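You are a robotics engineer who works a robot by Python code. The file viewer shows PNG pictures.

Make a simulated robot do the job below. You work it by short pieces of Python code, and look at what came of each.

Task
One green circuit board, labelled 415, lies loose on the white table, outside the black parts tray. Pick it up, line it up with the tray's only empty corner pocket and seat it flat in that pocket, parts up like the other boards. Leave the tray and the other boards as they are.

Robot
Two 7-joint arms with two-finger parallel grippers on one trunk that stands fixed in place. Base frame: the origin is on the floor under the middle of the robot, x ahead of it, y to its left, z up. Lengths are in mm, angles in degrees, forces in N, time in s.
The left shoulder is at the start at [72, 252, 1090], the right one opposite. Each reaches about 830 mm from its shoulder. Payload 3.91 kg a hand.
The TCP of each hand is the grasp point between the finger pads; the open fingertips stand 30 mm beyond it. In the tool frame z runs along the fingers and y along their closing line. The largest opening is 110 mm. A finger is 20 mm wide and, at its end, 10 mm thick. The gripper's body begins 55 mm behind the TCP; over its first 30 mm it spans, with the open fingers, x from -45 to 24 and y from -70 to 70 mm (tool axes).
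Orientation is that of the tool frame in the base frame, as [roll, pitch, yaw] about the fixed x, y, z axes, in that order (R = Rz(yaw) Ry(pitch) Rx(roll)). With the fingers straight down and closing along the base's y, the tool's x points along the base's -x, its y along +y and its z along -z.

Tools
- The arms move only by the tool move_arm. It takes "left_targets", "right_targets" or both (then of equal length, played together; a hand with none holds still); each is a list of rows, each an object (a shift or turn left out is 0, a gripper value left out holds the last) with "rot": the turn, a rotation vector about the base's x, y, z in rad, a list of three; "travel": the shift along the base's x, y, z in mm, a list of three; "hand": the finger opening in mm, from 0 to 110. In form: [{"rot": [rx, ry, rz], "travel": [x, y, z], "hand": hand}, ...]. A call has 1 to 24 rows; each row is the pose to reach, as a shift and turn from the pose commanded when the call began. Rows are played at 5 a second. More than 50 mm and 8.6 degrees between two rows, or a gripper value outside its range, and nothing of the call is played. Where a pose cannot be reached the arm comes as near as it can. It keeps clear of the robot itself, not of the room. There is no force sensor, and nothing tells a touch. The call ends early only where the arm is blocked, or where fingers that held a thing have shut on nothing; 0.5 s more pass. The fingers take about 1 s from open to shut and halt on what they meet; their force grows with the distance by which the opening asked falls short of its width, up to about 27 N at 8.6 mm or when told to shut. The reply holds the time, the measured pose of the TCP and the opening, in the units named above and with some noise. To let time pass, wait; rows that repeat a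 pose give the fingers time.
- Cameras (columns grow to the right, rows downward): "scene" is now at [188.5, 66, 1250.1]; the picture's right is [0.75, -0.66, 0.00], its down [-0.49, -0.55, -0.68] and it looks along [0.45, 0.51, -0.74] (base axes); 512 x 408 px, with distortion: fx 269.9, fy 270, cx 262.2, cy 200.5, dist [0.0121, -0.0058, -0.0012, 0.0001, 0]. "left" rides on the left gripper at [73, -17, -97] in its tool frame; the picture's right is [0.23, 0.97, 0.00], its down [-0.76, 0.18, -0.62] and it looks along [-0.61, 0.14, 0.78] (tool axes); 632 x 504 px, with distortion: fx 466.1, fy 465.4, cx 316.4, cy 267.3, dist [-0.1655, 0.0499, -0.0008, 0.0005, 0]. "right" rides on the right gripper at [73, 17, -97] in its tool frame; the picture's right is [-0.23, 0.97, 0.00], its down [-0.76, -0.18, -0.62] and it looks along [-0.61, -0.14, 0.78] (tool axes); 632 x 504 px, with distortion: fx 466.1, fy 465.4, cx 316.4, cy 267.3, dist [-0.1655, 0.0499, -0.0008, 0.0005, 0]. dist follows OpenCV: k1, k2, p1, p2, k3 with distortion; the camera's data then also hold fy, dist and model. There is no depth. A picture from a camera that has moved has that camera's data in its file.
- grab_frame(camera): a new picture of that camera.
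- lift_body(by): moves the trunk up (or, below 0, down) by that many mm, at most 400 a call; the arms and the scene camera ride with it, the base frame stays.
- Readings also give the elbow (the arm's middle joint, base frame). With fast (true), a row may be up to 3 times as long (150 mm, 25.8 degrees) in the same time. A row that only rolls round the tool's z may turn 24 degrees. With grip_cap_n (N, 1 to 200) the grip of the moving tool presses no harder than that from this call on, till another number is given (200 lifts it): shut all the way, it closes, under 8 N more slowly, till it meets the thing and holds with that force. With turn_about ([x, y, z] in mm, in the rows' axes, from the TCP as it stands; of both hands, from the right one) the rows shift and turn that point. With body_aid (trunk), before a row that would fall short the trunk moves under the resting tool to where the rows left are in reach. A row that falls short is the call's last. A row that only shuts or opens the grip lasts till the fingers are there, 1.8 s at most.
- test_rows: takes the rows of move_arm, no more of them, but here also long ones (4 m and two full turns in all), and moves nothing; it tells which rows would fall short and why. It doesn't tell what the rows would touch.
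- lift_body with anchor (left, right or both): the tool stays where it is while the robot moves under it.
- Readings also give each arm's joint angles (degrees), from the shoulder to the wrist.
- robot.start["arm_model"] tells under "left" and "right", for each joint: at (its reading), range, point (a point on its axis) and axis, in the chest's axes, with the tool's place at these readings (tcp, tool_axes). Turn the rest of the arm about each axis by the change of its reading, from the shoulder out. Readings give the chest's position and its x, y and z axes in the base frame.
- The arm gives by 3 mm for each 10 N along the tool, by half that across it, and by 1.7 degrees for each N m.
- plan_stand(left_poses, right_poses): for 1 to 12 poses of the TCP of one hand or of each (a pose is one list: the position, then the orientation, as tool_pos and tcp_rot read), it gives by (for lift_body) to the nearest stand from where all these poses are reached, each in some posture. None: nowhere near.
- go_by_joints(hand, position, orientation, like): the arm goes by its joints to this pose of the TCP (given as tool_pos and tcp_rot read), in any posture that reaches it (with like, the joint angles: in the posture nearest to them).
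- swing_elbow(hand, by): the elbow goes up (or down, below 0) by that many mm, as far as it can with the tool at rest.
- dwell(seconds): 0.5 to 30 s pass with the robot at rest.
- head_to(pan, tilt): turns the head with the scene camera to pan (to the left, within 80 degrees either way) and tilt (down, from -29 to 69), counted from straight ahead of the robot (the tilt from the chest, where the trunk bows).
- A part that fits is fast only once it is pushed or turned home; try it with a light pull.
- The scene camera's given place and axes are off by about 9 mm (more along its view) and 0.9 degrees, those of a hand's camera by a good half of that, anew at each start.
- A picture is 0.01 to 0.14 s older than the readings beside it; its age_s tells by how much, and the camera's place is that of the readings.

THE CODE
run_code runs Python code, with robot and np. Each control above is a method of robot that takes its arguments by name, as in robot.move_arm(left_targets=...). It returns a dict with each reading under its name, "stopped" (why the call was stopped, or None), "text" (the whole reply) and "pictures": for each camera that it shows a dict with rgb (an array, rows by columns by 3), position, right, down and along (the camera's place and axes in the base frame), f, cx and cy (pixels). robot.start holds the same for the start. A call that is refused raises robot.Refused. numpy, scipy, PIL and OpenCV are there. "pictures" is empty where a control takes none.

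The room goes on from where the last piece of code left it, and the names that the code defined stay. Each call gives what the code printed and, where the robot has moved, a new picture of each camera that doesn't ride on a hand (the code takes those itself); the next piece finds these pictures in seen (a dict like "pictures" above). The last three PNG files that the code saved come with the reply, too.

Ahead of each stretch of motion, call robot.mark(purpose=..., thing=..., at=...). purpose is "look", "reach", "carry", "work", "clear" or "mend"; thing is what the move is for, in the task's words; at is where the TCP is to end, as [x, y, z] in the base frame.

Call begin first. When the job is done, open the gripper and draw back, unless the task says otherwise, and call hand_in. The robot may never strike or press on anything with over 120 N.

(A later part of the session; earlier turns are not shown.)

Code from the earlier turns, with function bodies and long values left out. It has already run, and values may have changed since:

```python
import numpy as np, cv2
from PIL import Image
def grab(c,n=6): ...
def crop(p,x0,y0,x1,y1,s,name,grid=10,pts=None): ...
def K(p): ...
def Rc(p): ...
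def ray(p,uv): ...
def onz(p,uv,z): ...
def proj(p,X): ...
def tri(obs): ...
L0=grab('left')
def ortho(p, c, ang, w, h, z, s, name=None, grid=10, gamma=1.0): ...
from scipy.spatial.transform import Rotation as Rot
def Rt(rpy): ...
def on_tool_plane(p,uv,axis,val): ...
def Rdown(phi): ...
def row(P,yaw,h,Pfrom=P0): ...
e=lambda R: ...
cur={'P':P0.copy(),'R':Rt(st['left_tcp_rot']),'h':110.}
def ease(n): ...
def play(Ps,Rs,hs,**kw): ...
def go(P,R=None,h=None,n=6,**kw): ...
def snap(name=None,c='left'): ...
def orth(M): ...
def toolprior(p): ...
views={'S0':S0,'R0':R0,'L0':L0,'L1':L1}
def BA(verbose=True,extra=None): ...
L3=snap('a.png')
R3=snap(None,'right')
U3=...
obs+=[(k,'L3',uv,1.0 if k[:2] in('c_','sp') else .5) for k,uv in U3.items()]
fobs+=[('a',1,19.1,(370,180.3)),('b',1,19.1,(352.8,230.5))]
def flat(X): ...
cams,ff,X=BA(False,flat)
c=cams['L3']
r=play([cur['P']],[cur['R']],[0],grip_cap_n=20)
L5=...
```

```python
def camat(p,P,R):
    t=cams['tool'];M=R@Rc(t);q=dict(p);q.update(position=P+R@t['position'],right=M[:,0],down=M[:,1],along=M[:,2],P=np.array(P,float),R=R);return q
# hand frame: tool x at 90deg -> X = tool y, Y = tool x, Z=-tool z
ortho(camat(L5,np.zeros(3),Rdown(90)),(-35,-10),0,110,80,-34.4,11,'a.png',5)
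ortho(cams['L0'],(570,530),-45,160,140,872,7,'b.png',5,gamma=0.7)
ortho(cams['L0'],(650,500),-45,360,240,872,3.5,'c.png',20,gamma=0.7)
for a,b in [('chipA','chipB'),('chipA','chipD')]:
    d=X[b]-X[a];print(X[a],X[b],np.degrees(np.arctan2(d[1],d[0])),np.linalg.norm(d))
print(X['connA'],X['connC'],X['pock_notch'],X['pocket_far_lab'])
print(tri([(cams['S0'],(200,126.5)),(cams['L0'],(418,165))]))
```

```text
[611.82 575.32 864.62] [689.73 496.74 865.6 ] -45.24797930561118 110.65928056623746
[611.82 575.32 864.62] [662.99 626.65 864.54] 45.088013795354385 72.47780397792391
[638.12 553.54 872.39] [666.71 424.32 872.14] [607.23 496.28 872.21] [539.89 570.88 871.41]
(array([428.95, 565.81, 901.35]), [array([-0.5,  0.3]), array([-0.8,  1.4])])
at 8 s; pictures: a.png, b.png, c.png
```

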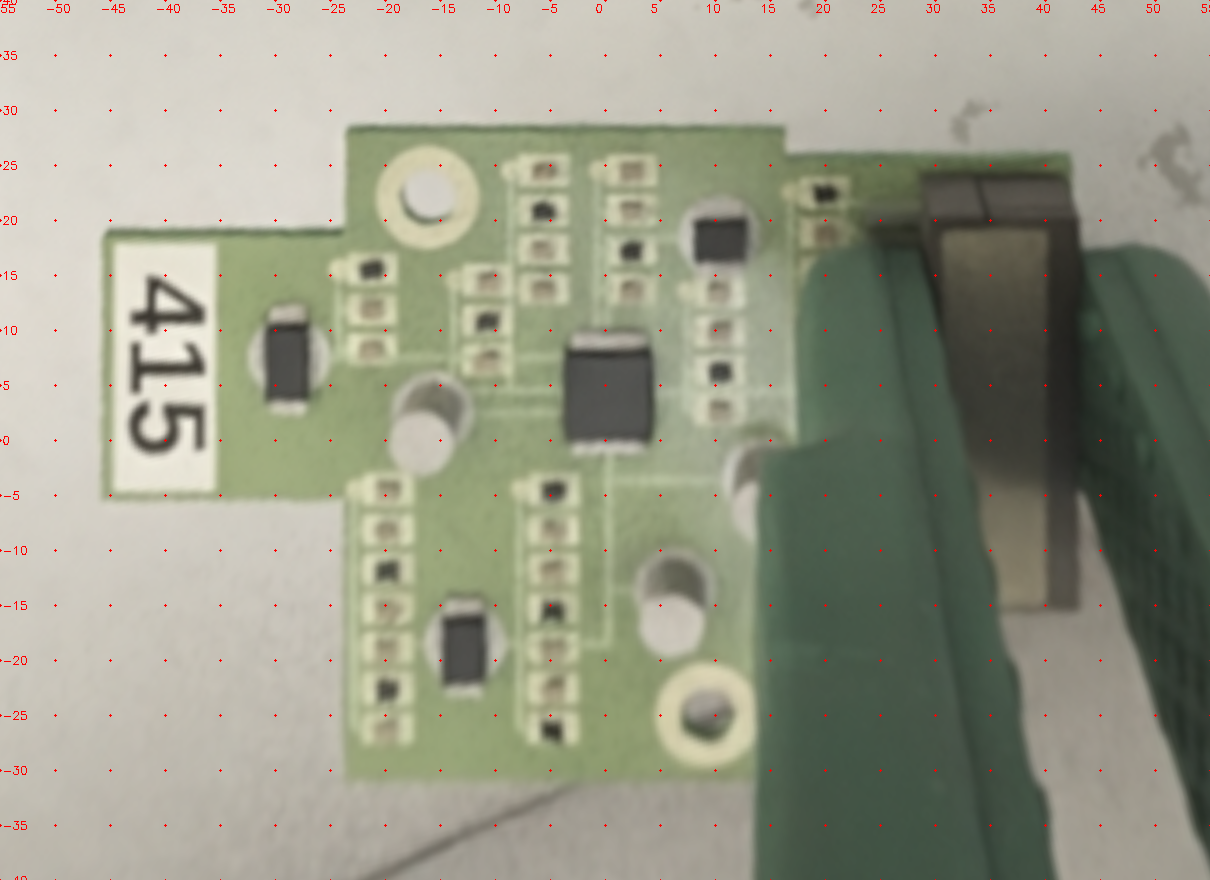

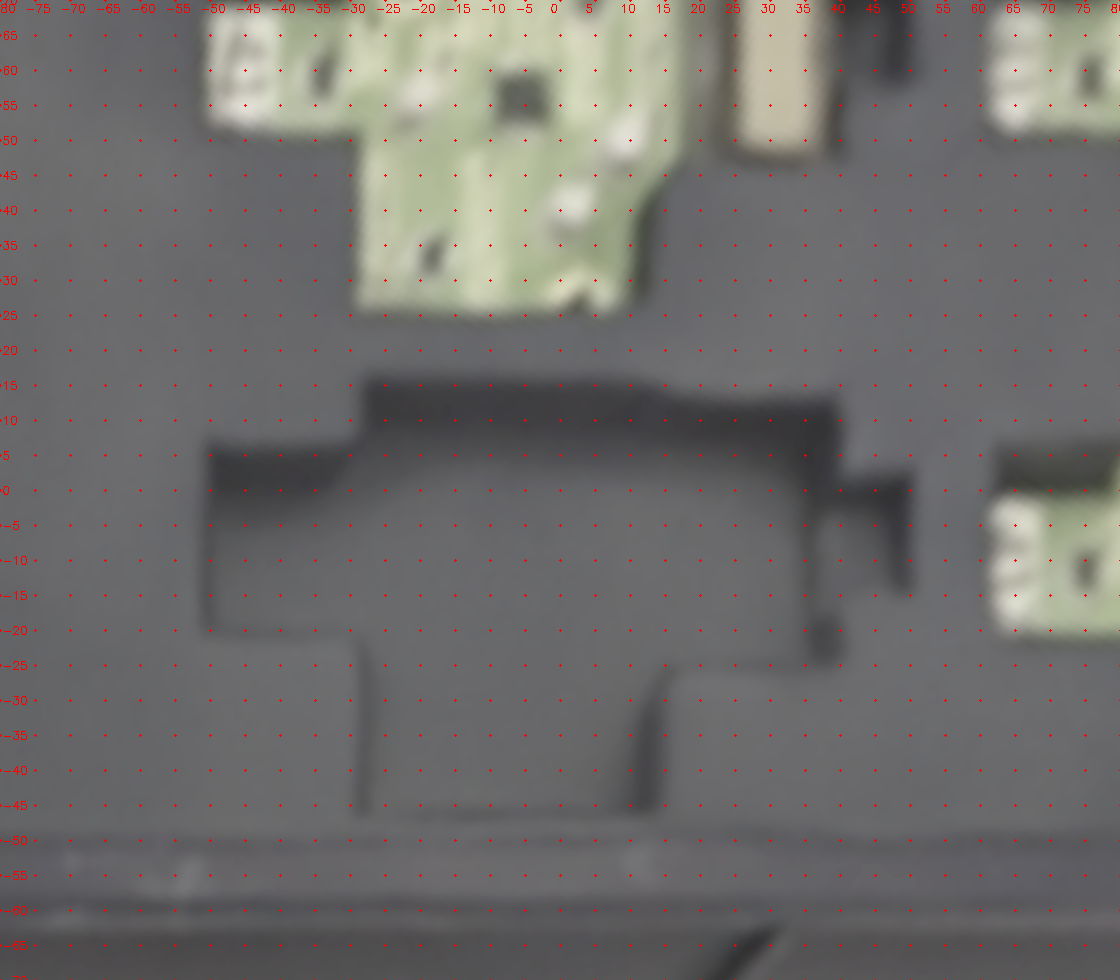

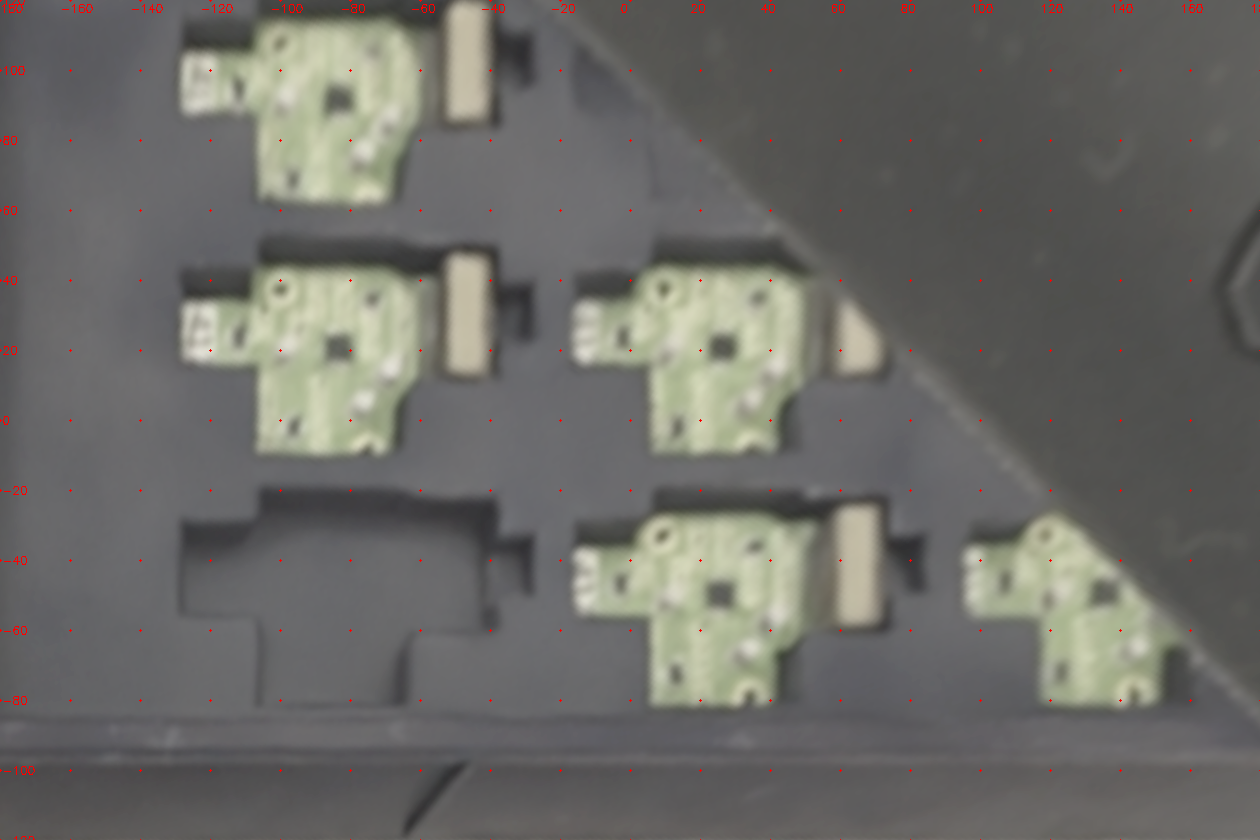

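```python
OUT=np.array([(-80.6,8.6),(-58.5,8.6),(-58.5,18),(-18.6,18),(-18.6,15.5),(7.3,15.5),(7.3,-20.5),(-18.6,-20.5),(-18.6,-40.9),(-58.5,-40.9),(-58.5,-15.4),(-80.6,-15.4)])
def outline(P,R,z=34.4): return P+np.c_[OUT[:,1],OUT[:,0],np.full(len(OUT),z)]@R.T
n=22;w=np.minimum(1,np.minimum(np.arange(1,n+1),np.arange(n,0,-1))/4.);s=np.cumsum(w)/w.sum()
B=np.array([cur['P'],[472,298,995],[510,380,990],[579,494.5,972]])
Ps=[(1-t)**3*B[0]+3*t*(1-t)**2*B[1]+3*t*t*(1-t)*B[2]+t**3*B[3] for t in s];Rs=[Rdown(199.8-154.8*t) for t in s]
ok=True
for P,R in zip(Ps,Rs):
    o=outline(P,R,36.3);d=(o[:,:2]@[.7071,.7071]).max();z=o[0,2]
    if (d>595 and z<855) or (d>685 and z<925): ok=False
rows=[{'travel':[float(v) for v in P-cur['P']],'rot':[float(v) for v in Rot.from_matrix(R@cur['R'].T).as_rotvec()]} for P,R in zip(Ps,Rs)]
t=robot.test_rows(left_targets=rows)['text'];print(ok,t)
if ok and 'every row' in t:
    robot.mark(purpose='carry',thing='green circuit board 415 to the empty corner pocket',at=[589.5,505,903])
    play(Ps,Rs,[0]*n)
    L6=snap('a.png');S6=grab('scene');crop(S6,190,40,340,170,7,'b.png')
```

```text
True every row is in reach
t: 12.5
left_tool_pos: [577.9, 496.2, 972.1]
left_tcp_rot: [-180.0, 0.0, 44.9]
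left_finger_gap: 12.3
left_joint angles: [-29.5, 126.6, 50.8, 67.4, 111.5, -84.1, -128.3]
left_elbow: [269.0, 506.3, 1180.6]
right_tool_pos: [361.9, 43.5, 1110.5]
right_tcp_rot: [180.0, 0.0, -180.0]
right_finger_gap: 110.0
right_joint angles: [133.8, 2.2, -66.0, 98.1, -72.2, 111.5, -77.8]
right_elbow: [391.7, -238.6, 1180.1]
left joints allow a turn about the tool's z of: [40.0, -310.0]
trunk travel left (down, up): [-355.0, 160.0]
chest position: [55.2, -1.1, 1100.2]
chest axes: [[0.8619, 0.0, -0.5071], [0.0, 1.0, -0.0001], [0.5071, 0.0001, 0.8619]]
head pan, tilt: [48.7, 47.5]
at 13 s; pictures: scene, a.png, b.png
```

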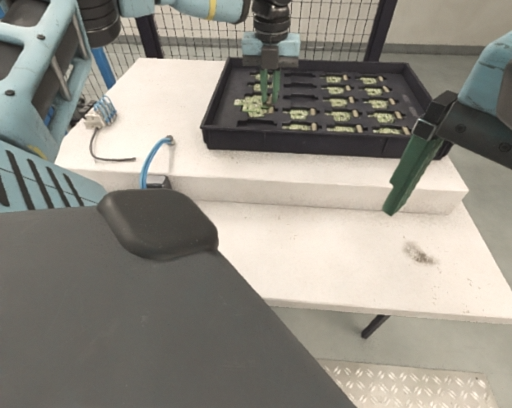

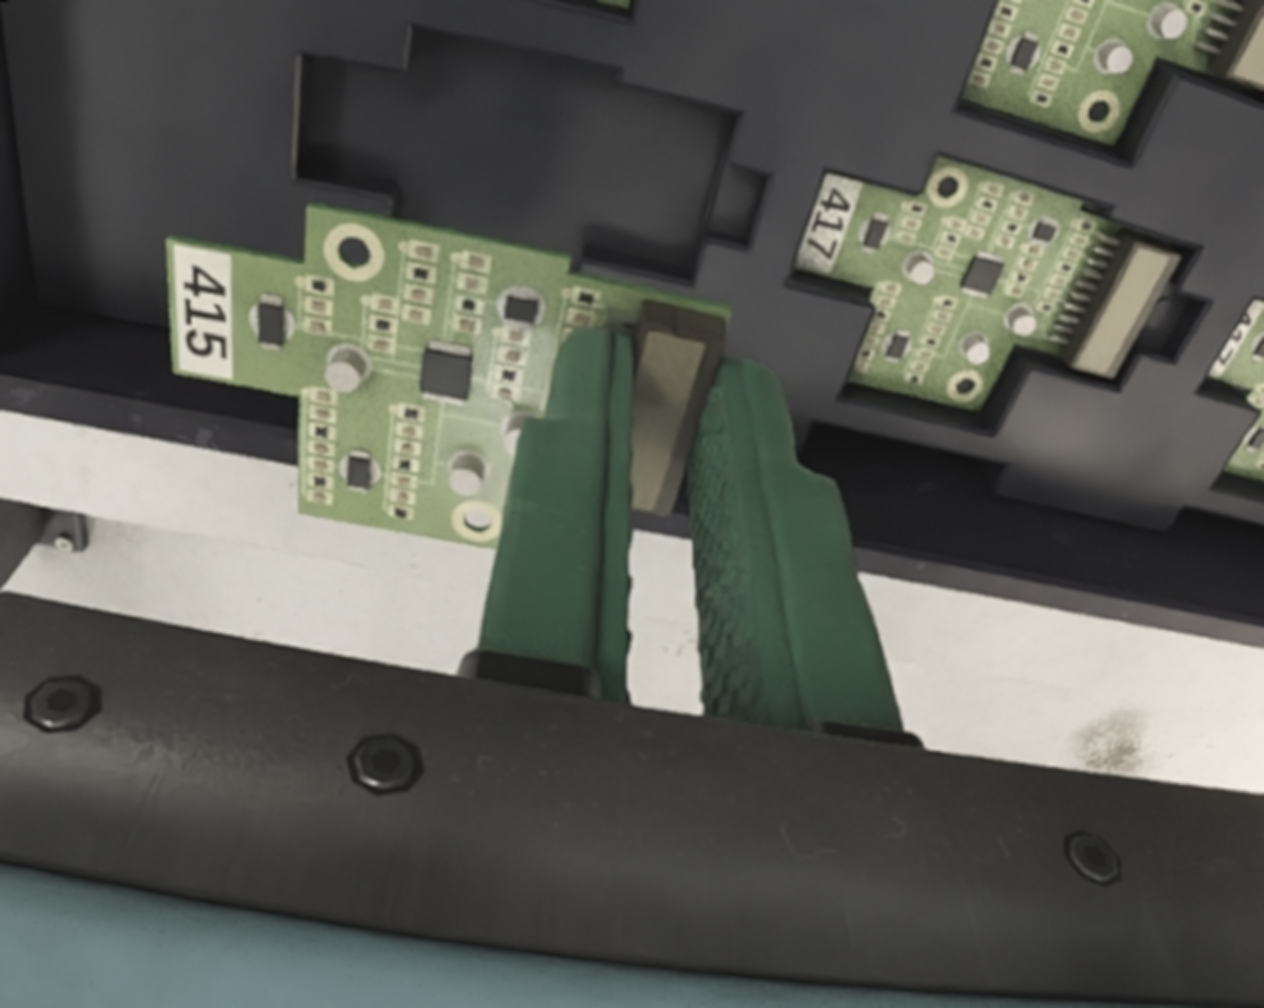

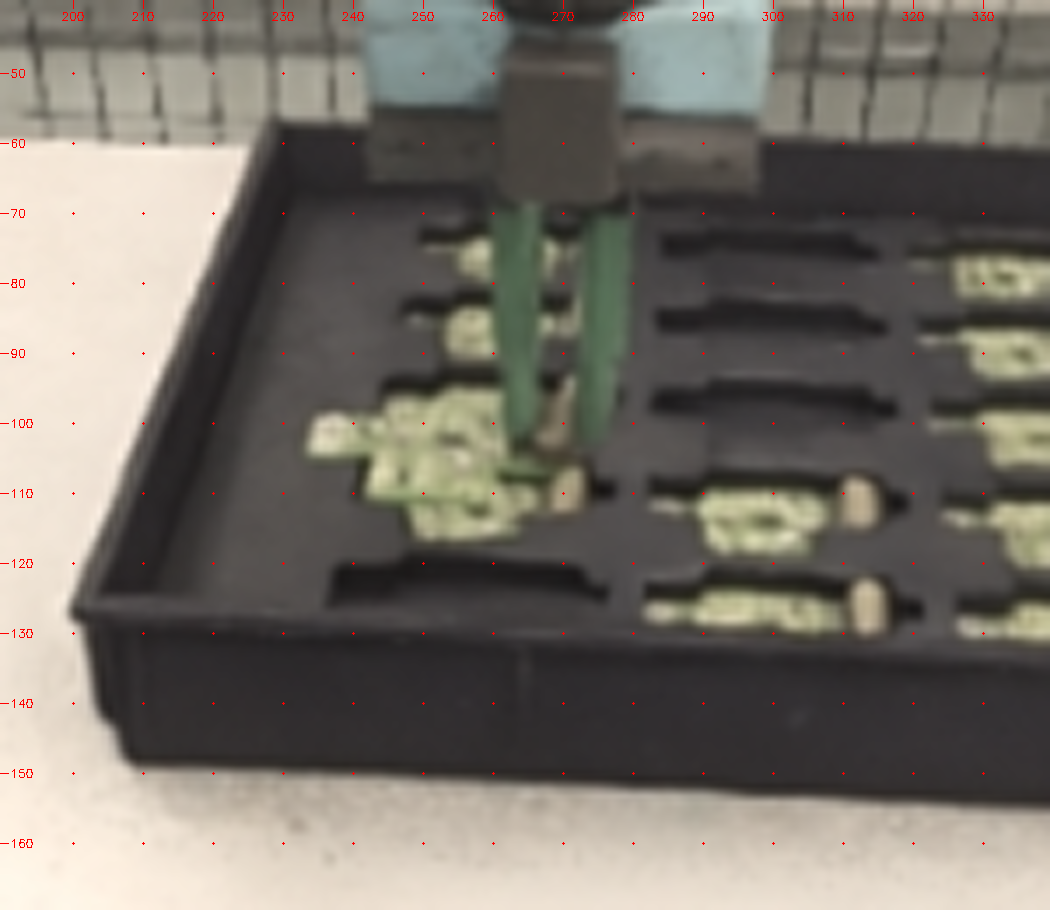

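```python
def bright(p,g=0.6,k=1.3):
    q=dict(p);q['rgb']=np.clip(255*k*(p['rgb']/255.)**g-40,0,255).astype(np.uint8);return q
crop(bright(L6),135,0,400,155,5,'a.png');crop(bright(L6,.7,1.15),385,60,632,230,5,'b.png')
crop(bright(L0),280,210,390,295,11,'c.png',5)
```

```text
at 13 s; pictures: a.png, b.png, c.png
```

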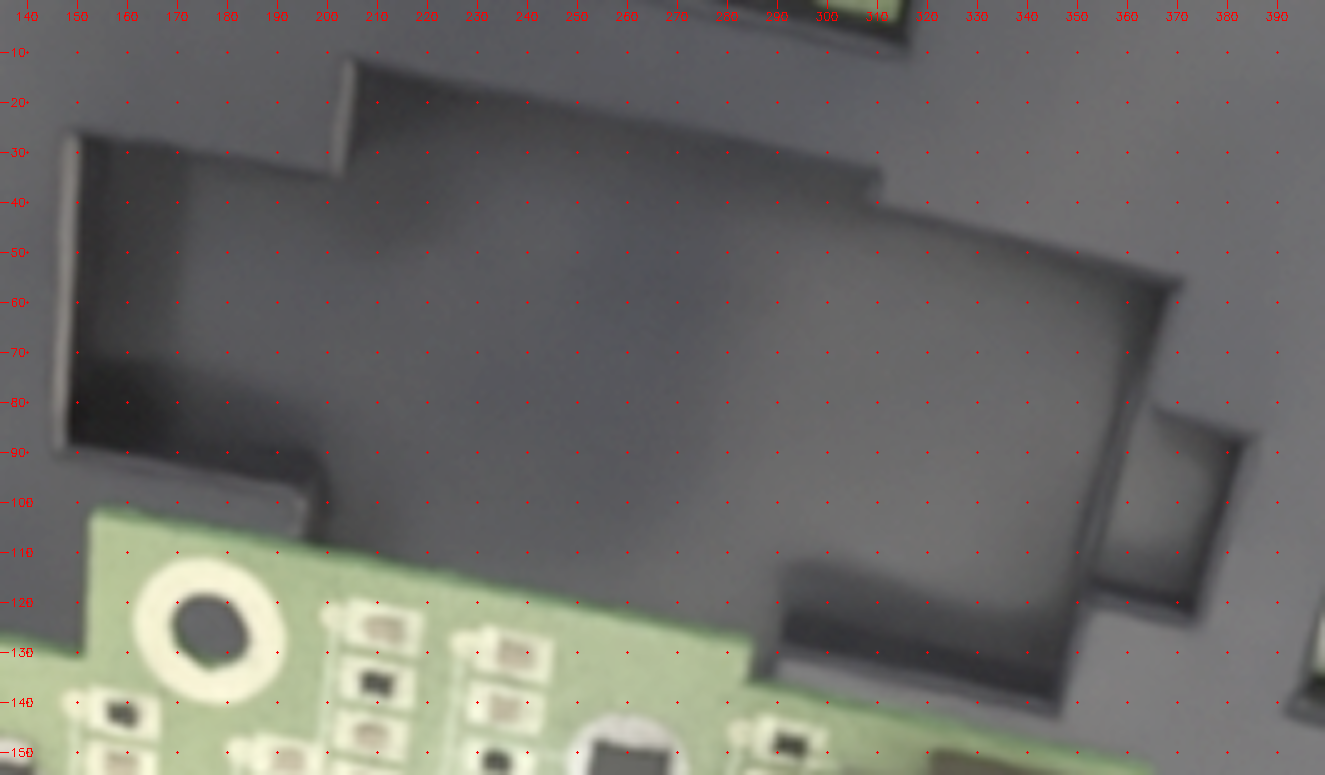

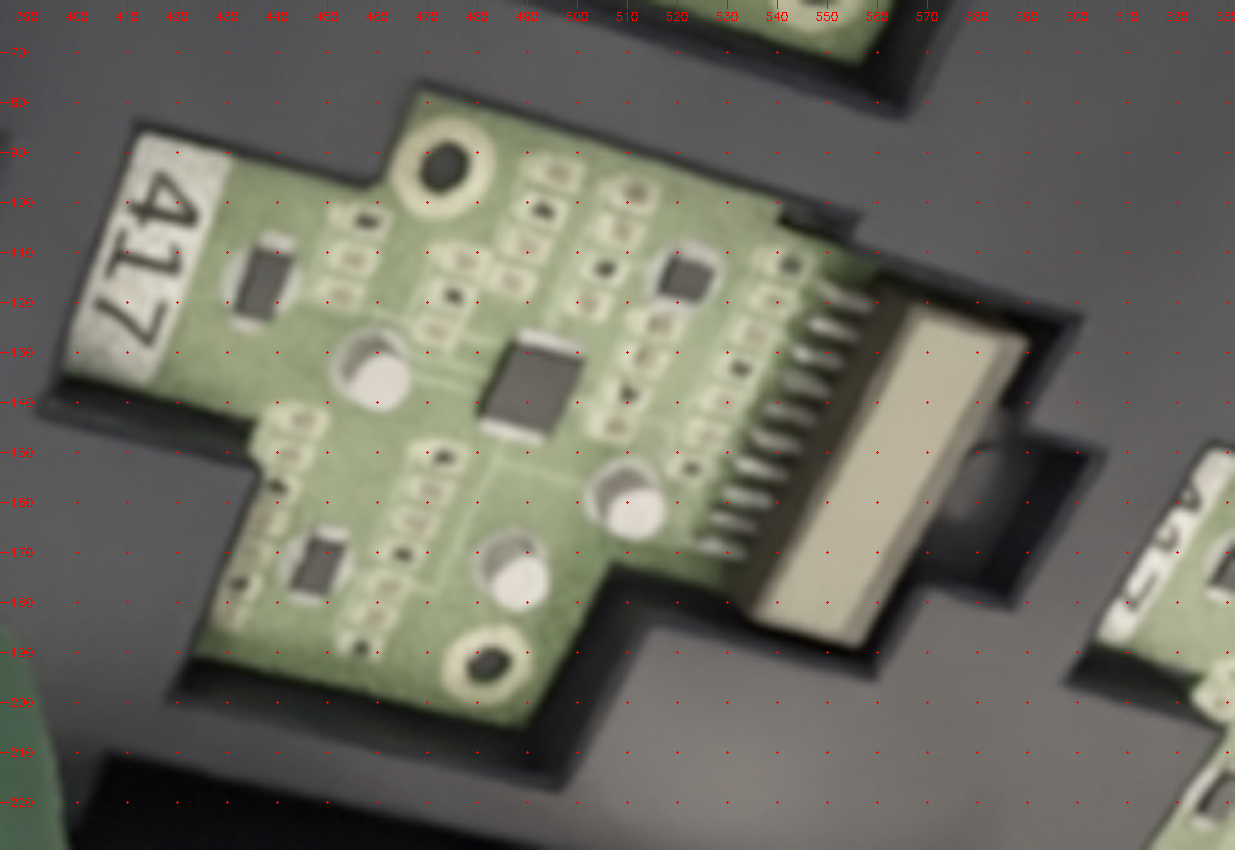

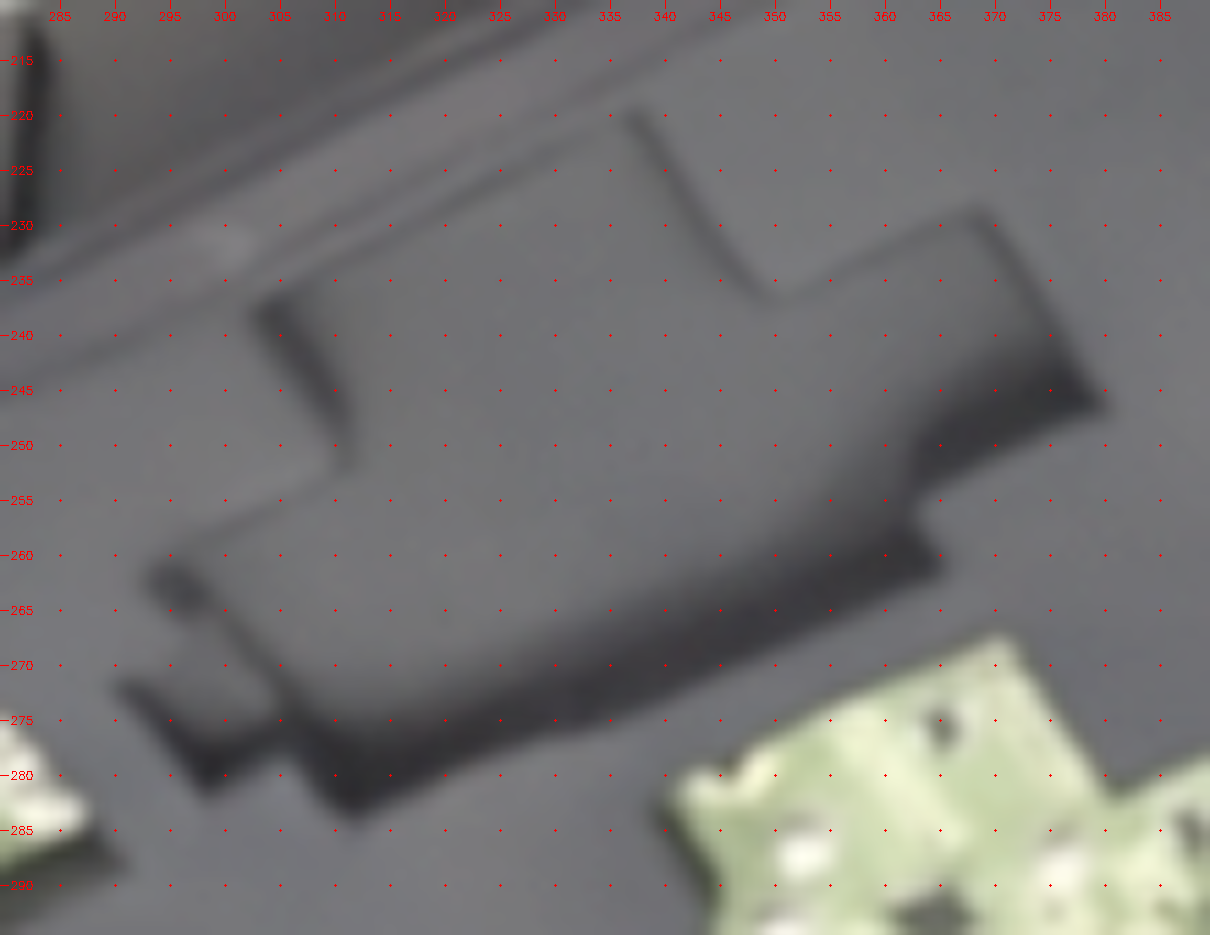

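```python
views['L6']=L6
for k,(a,b) in {'pA':((365.7,261.6),(203,10.5)),'pB':((311.8,284.7),(372,55)),'pC':((292.2,261.3),(347,143.8)),'pD':((289.3,271.8),(374.5,125.5)),'pE':((368.8,227.7),(144.8,91))}.items(): obs+=[(k,'L0',a,.7),(k,'L6',b,.7)]
obs+=[('pocket_far_lab','L6',(147,25.2),.7),('pock_notch','L6',(387,86.3),.7),('connC','L6',(559.5,154.5),.7)]
for k,(a,b) in {'n_chip':((251,291),(491,137)),'n_chipL':((272.8,282.8),(437.2,116)),'n_chipW':((248,273),(448.3,173)),'n_chipC':((251.3,301.7),(521.8,115.3)),'n_hole1':((271.4,294.5),(473.3,93))}.items(): obs+=[(k,'L0',a,.4),(k,'L6',b,.4)]
obs+=[('b_chipW','L0',(283.7,312.7),.4),('b_chipW','L6',(511.8,26.3),.7)]
def flat2(X):
    z=np.array([X[k][2] for k in['pA','pB','pC','pD','pE','pocket_far_lab','pock_notch']]);D=lambda a,b:np.linalg.norm(X[a]-X[b])
    return np.concatenate([flat(X),(z-z.mean())/.2,[(D('n_chipL','connC')-D('chipL','conn'))/.2,(D('n_chipW','n_chipC')-D('chipW','chipC'))/.15]])
cams,ff,X=BA(False,flat2)
c=cams['L6'];print(c['P'],Rot.from_matrix(c['R']).as_euler('xyz',degrees=True),toolprior(L6)[0],cur['P'],cams['tool']['position'],ff)
for k in ['pA','pB','pC','pD','pE','pocket_far_lab','pock_notch','connC','n_chip','n_hole1','b_chipW']: print(k,X[k],[(o[1],(proj(cams[o[1]],X[k])[0]-o[2]).round(1).tolist()) for o in obs if o[0]==k])
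c3=cams['L3']
for k in ['t1','hole1','chip','sp4']: print(k,X[k],c3['R'].T@(X[k]-c3['P']))
ortho(cams['L6'],(570,530),-45,140,100,X['pA'][2],9,'a.png',5,gamma=0.6)
ortho(camat(L6,np.zeros(3),Rdown(90)),(-35,-10),0,110,80,-34.4,11,'b.png',5);
```

```text
[578.33 495.51 971.84] [179.94  -0.04  44.9 ] [578.53 495.08 971.94] [579.  494.5 972. ] [ 72.31 -20.54 -99.96] {'a': array([ 9.49,  0.8 , 29.93]), 'b': array([-9.47,  0.72, 29.39])}
pA [561.11 561.57 872.83] [('L0', [0.9, -0.1]), ('L6', [0.2, 0.1])]
pB [608.85 510.57 872.79] [('L0', [-1.0, 1.0]), ('L6', [-0.4, -0.1])]
pC [580.34 481.7  872.83] [('L0', [-1.6, 0.2]), ('L6', [-0.4, -0.3])]
pD [595.2  482.79 872.81] [('L0', [-0.3, 0.3]), ('L6', [-0.1, -0.1])]
pE [518.84 550.4  872.82] [('L0', [-0.6, 0.0]), ('L6', [-0.2, -0.1])]
pocket_far_lab [538.64 570.24 872.88] [('S0', [-0.0, -0.2]), ('L0', [0.3, -0.6]), ('L6', [0.4, -0.1])]
pock_notch [608.   495.7  872.78] [('S0', [0.5, -0.2]), ('L0', [-0.2, 0.4]), ('L6', [-0.5, 0.0])]
connC [666.04 424.52 872.1 ] [('S0', [-0.4, 0.3]), ('L0', [0.6, -0.5]), ('L6', [0.7, 0.3])]
n_chip [640.03 446.06 864.6 ] [('L0', [0.1, -0.1]), ('L6', [0.0, 0.0])]
n_hole1 [640.52 470.17 863.91] [('L0', [0.0, -0.0]), ('L6', [0.0, 0.0])]
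b_chipW [666.17 489.43 864.28] [('L0', [-0.2, 0.1]), ('L6', [-0.2, -0.1])]
t1 [464.47 292.51 760.65] [13.5  -5.55 25.54]
hole1 [480.69 250.02 752.38] [ 12.56 -51.03  33.72]
chip [491.96 271.46 752.28] [ -5.28 -34.65  33.86]
sp4 [458.47 271.56 750.  ] [ 26.22 -23.27  36.15]
at 13 s; pictures: a.png, b.png
```

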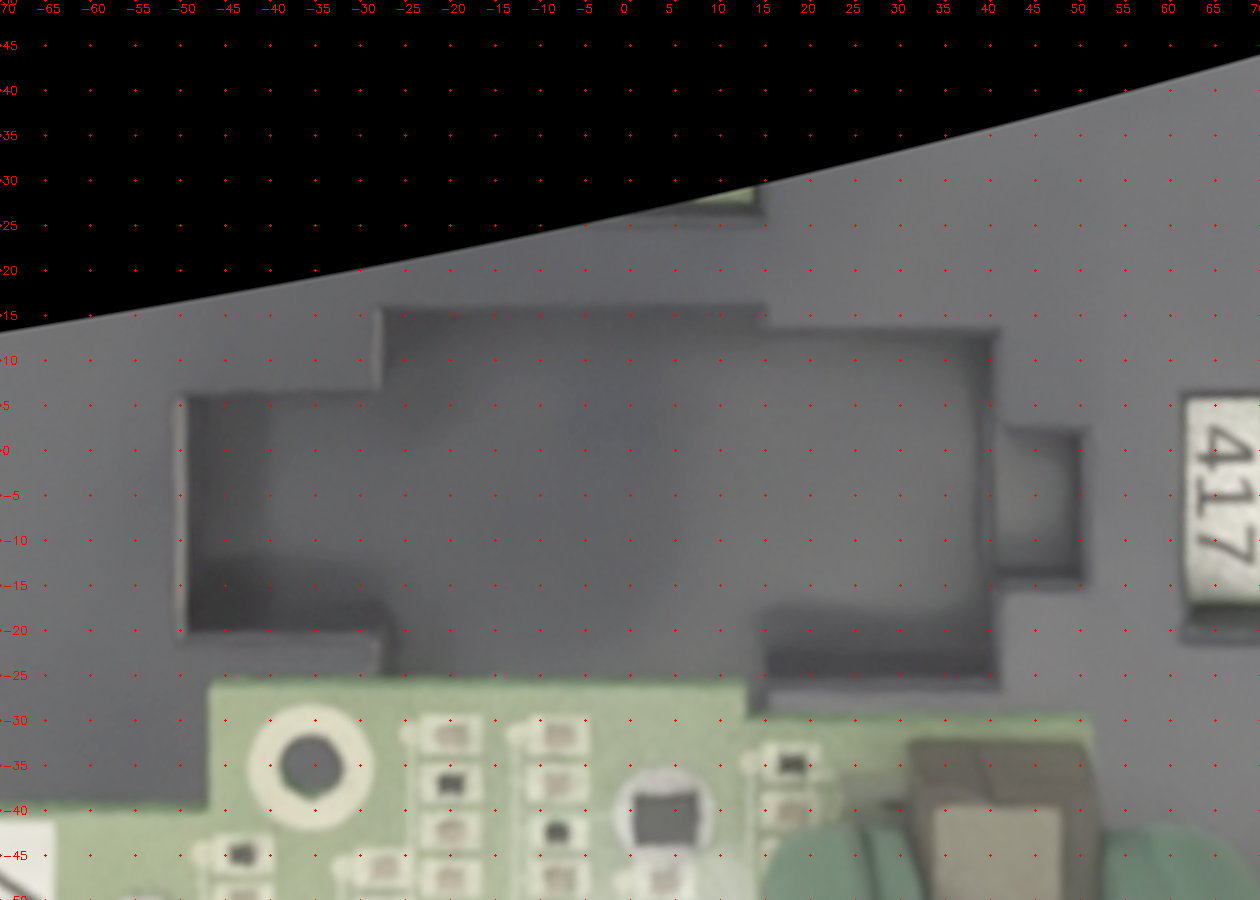

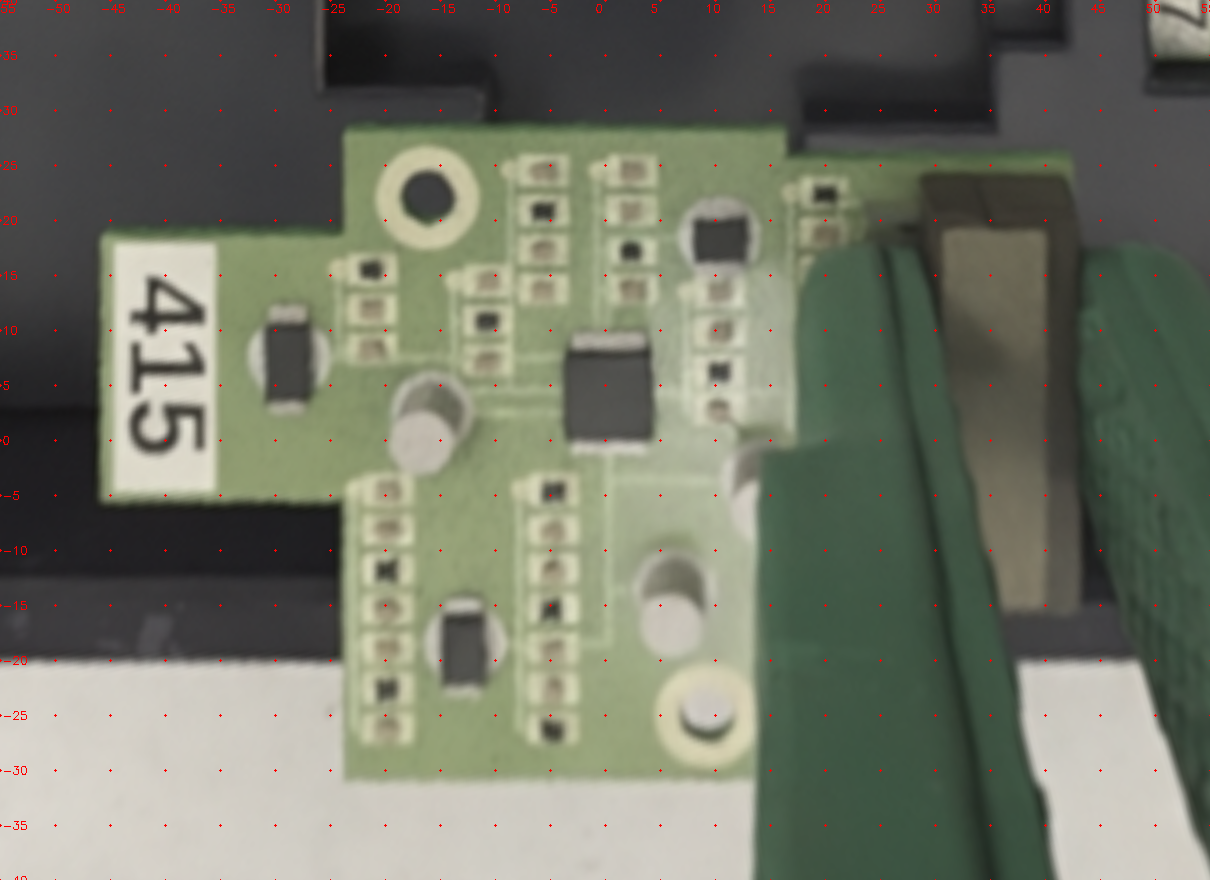

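```python
robot.mark(purpose='carry',thing='green circuit board 415 to the empty corner pocket',at=[590.3,504,903])
B=np.array([cur['P'],[590.3,504,950],[590.3,504,913]]);s=ease(6)
play([(1-t)**2*B[0]+2*t*(1-t)*B[1]+t*t*B[2] for t in s],[cur['R']]*6,[0]*6)
L7=snap();crop(bright(L7,.7,1.15),0,0,632,400,2.2,'a.png',0);crop(bright(L7,.7,1.15),400,60,632,300,5,'b.png')
crop(bright(L7),70,70,420,290,4,'c.png',20)
```

```text
t: 14.1
left_tool_pos: [590.0, 505.9, 912.8]
left_tcp_rot: [-180.0, 0.0, 45.0]
left_finger_gap: 12.3
left_joint angles: [-37.1, 128.0, 50.5, 63.4, 112.1, -77.7, -130.7]
left_elbow: [284.1, 500.2, 1159.4]
right_tool_pos: [361.9, 43.4, 1110.5]
right_tcp_rot: [180.0, 0.0, -180.0]
right_finger_gap: 110.0
right_joint angles: [133.8, 2.2, -66.0, 98.1, -72.2, 111.5, -77.8]
right_elbow: [391.7, -238.6, 1180.1]
left joints allow a turn about the tool's z of: [40.0, -320.0]
trunk travel left (down, up): [-355.0, 160.0]
chest position: [55.2, -1.2, 1100.2]
chest axes: [[0.8619, 0.0, -0.507], [0.0, 1.0, 0.0], [0.507, 0.0, 0.8619]]
head pan, tilt: [48.7, 47.5]
at 14 s; pictures: scene, a.png, b.png, c.png
```

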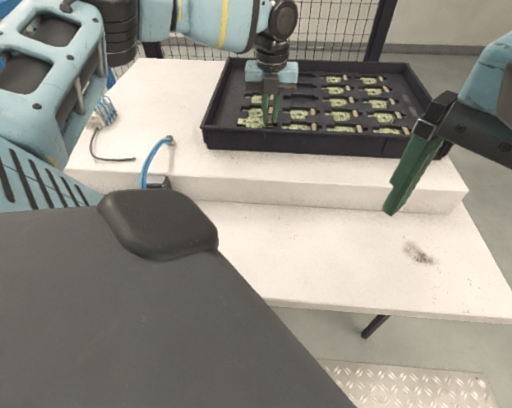

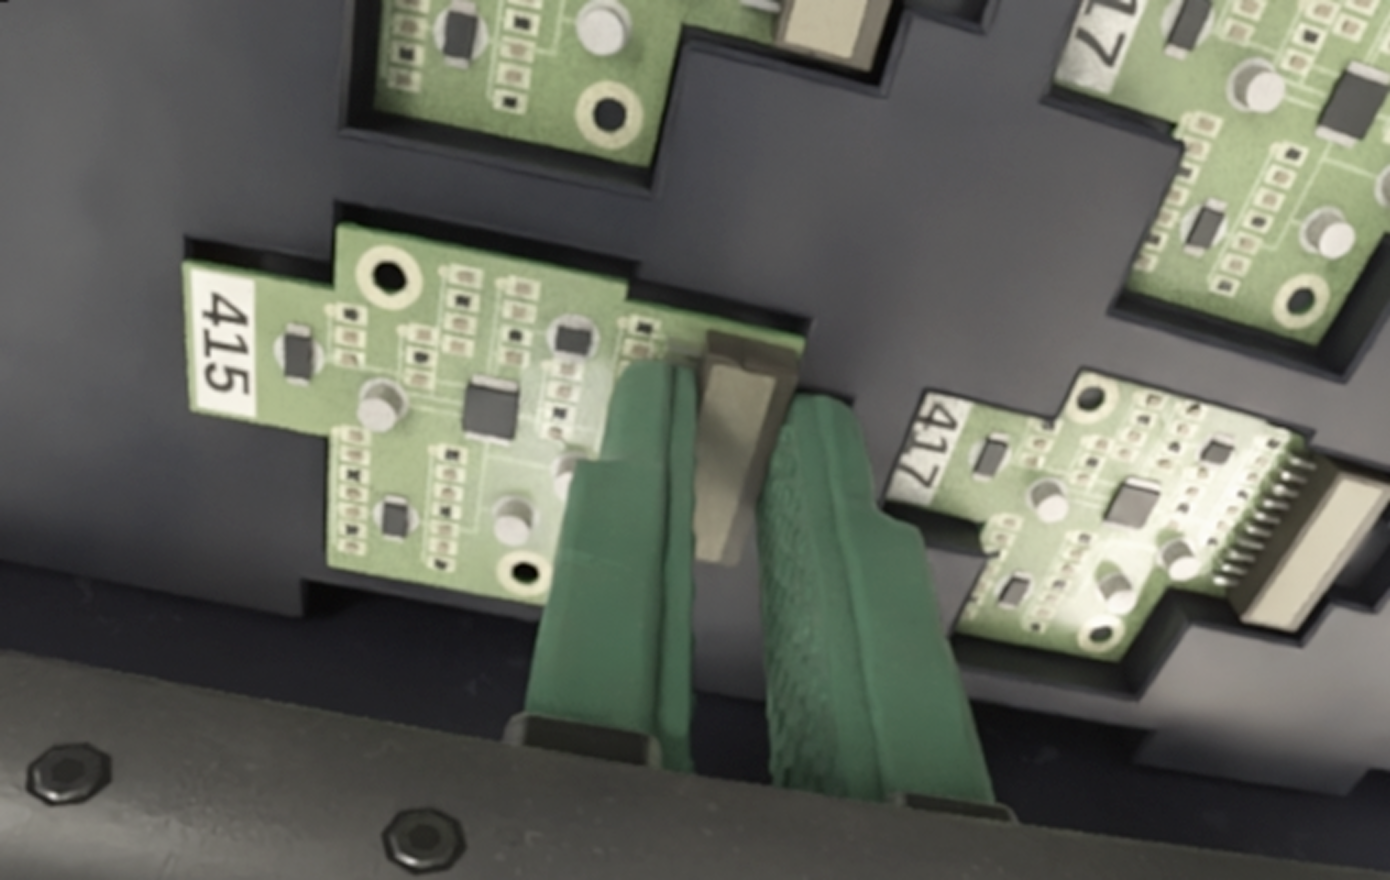

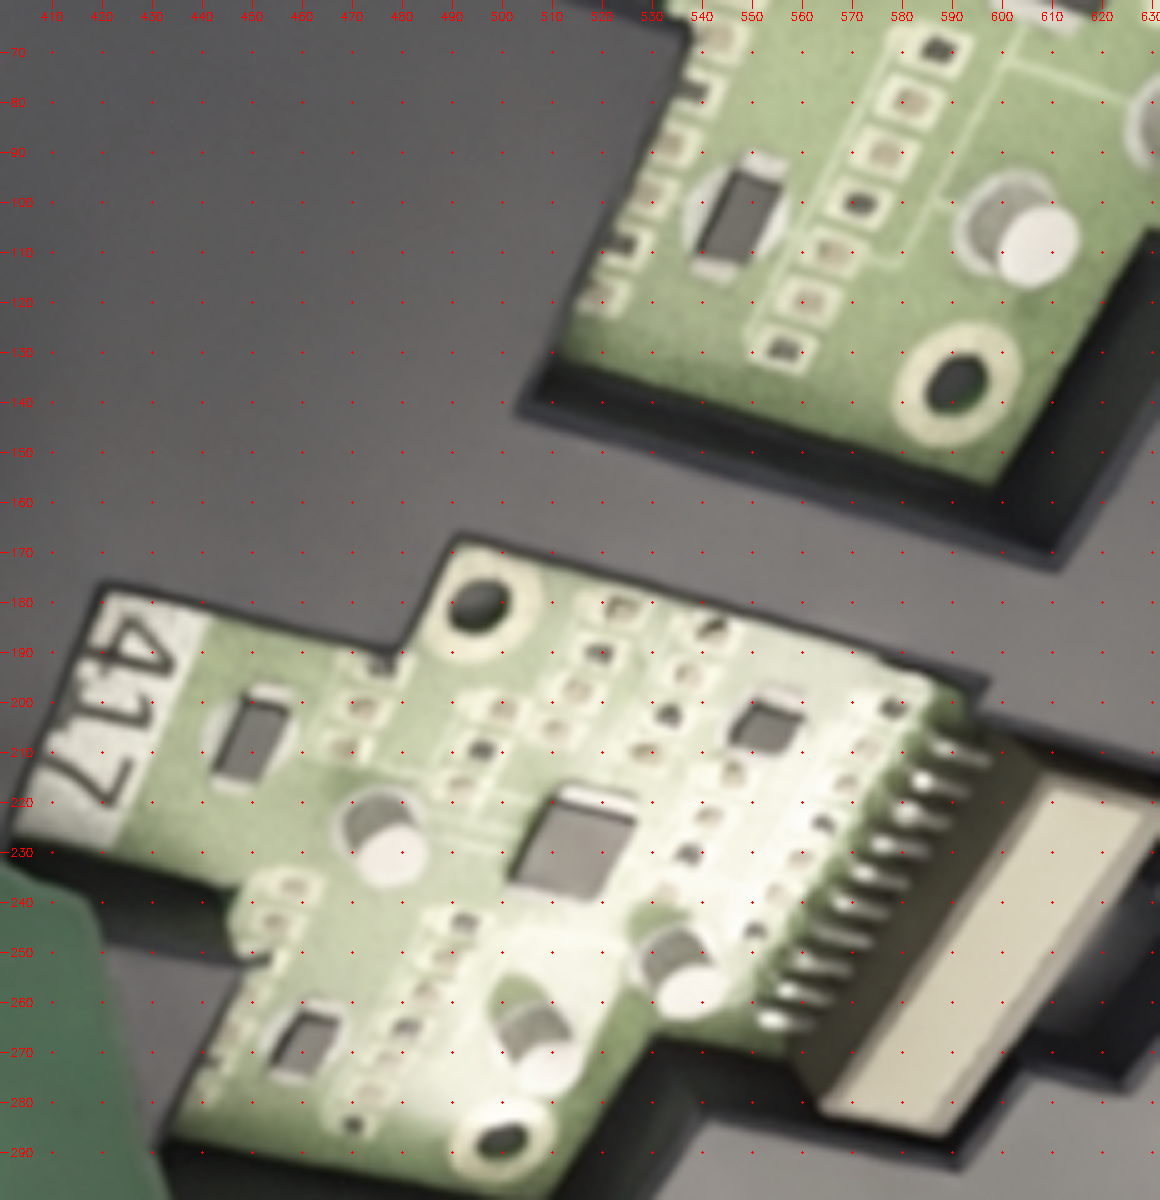

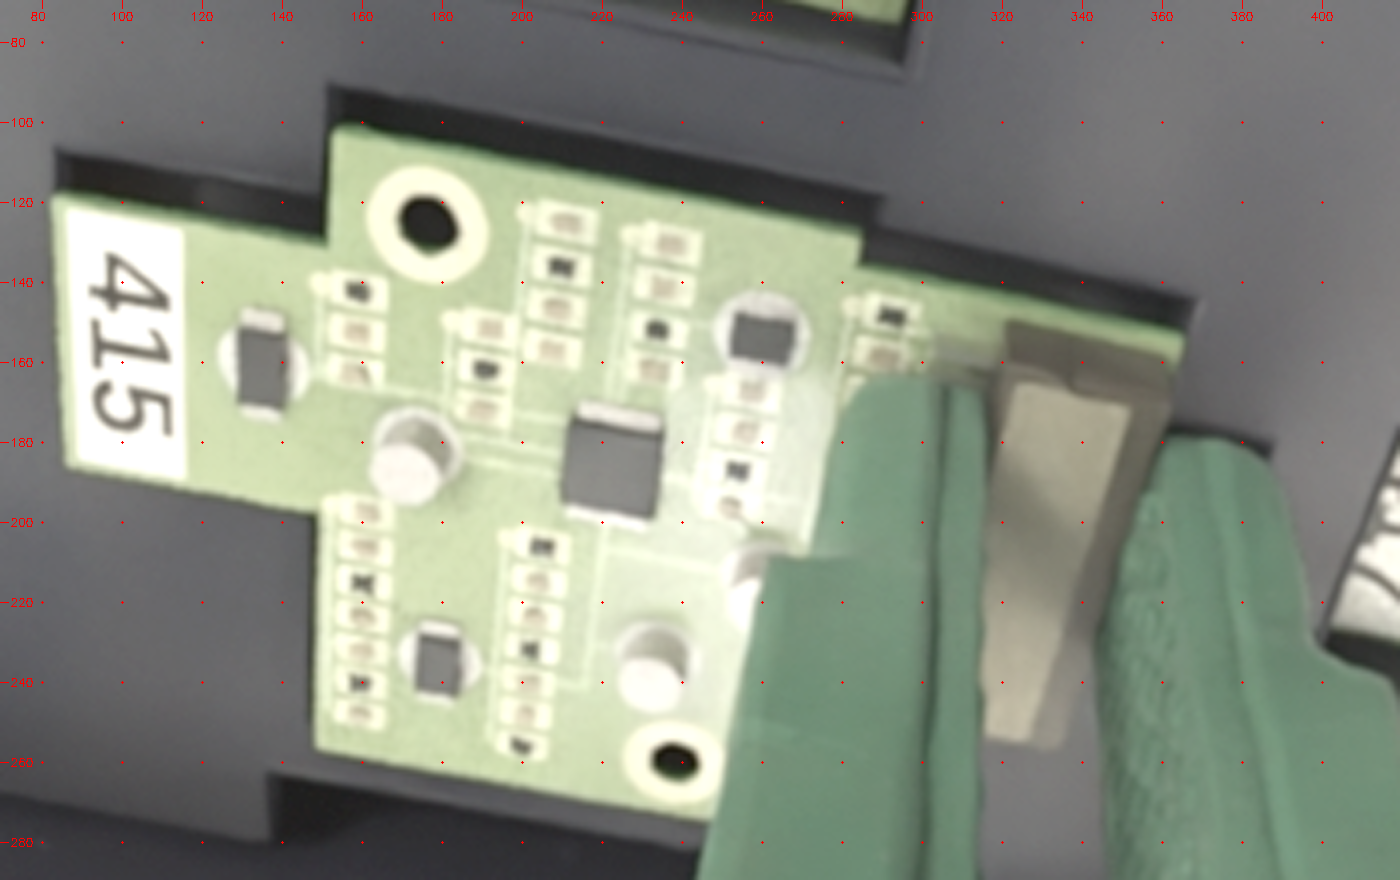

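```python
views['L7']=L7
for k,uv in {'pA':(151,90.3),'pocket_far_lab':(82.8,106),'pB':(369,144.3),'pock_notch':(388.3,180.5),'n_chip':(514.2,230.6),'n_chipL':(450,207.4),'n_chipW':(460.7,268),'n_chipC':(553,205),'b_chipW':(547.5,103)}.items(): obs.append((k,'L7',uv,.6))
for k,(a,b) in {'n_hole2':((482,192.3),(500,287.5)),'q1':((565.5,84),(611,174.7)),'q2':((557.3,102.3),(598,195)),'q3':((560,196),(591.8,294)),'q4':((316.3,11.5),(295.3,90.3)),'q5':((311.7,33.2),(291.3,118.2)),'n_r9':((456.5,189.2),(470.3,284.5)),'n_r7':((475.4,118.7),(496,209.6))}.items(): obs+=[(k,'L6',a,.6),(k,'L7',b,.6)]
cams,ff,X=BA(False,flat2)
c=cams['L7'];print(c['P'],Rot.from_matrix(c['R']).as_euler('xyz',degrees=True),toolprior(L7)[0],cur['P'],cams['tool']['position'],ff)
for k in ['pA','pB','pocket_far_lab','pock_notch','q1','q4','q5','connC','n_chip','n_hole2']: print(k,X[k],c['R'].T@(X[k]-c['P']),[(o[1],(proj(cams[o[1]],X[k])[0]-o[2]).round(1).tolist()) for o in obs if o[0]==k])
c3=cams['L3']
for k in ['t1','hole1','chip','sp4']: print(k,X[k],c3['R'].T@(X[k]-c3['P']))
def draw(im,pts,cen,ang,w,h,s,col=(255,255,0)):
    a=np.radians(ang);d=pts[:,:2]-np.array(cen);u=d@[np.cos(a),np.sin(a)];v=d@[-np.sin(a),np.cos(a)]
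    cv2.polylines(im,[np.c_[(u+w/2)*s,(h/2-v)*s].round().astype(np.int32)],True,col,1);return im
cen=(560,520)
for v,f in (('L6','a.png'),('L7','b.png'),('L0','c.png')):
    im=ortho(cams[v],cen,-45,120,80,X['pA'][2],10,None,5,gamma=0.6)
    Image.fromarray(draw(im,outline(c['P'],c['R']),cen,-45,120,80,10)).save(f)
```

```text
[590.28 504.64 913.04] [-179.98   -0.     44.95] [590.04 504.94 913.07] [590.3 504.  913. ] [ 72.24 -20.57 -99.94] {'a': array([ 9.47,  0.8 , 29.94]), 'b': array([-9.47,  0.71, 29.38])}
pA [560.9  561.68 872.94] [ 19.5  -61.12  40.12] [('L0', [0.9, -0.1]), ('L6', [0.3, 0.3]), ('L7', [-0.0, -0.1])]
pB [608.52 510.55 872.92] [17.09  8.71 40.11] [('L0', [-1.1, 0.9]), ('L6', [-0.4, 0.7]), ('L7', [0.0, -0.5])]
pocket_far_lab [538.69 570.58 872.93] [ 10.07 -83.11  40.13] [('S0', [-0.0, -0.3]), ('L0', [0.5, -0.4]), ('L6', [0.6, -0.8]), ('L7', [-0.1, 0.5])]
pock_notch [607.84 495.67 872.91] [ 6.09 18.76 40.13] [('S0', [0.6, -0.2]), ('L0', [-0.4, 0.5]), ('L6', [-0.2, 0.6]), ('L7', [-0.2, -0.4])]
q1 [677.09 458.38 873.83] [28.75 94.08 39.18] [('L6', [0.2, -0.1]), ('L7', [-0.1, 0.1])]
q4 [598.06 537.33 872.95] [ 28.6  -17.63  40.09] [('L6', [-0.8, -0.2]), ('L7', [0.5, 0.1])]
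q5 [592.53 531.26 874.82] [ 20.4  -17.24  38.22] [('L6', [0.0, 0.0]), ('L7', [-0.0, -0.0])]
connC [665.96 424.69 872.02] [ -2.92 110.06  40.99] [('S0', [-0.4, 0.3]), ('L0', [0.6, -0.5]), ('L6', [0.7, 0.3])]
n_chip [639.83 446.32 864.84] [-6.14 76.3  48.18] [('L0', [0.2, 0.0]), ('L6', [0.0, 0.2]), ('L7', [0.0, -0.4])]
n_hole2 [625.47 418.94 863.42] [-35.65  85.53  49.59] [('L6', [0.1, -0.0]), ('L7', [-0.1, 0.0])]
t1 [464.49 292.59 760.5 ] [13.43 -5.54 25.64]
hole1 [480.74 250.09 752.21] [ 12.47 -51.05  33.84]
chip [492.01 271.54 752.12] [ -5.37 -34.65  33.97]
sp4 [458.48 271.62 749.88] [ 26.16 -23.28  36.22]
at 14 s; pictures: a.png, b.png, c.png
```

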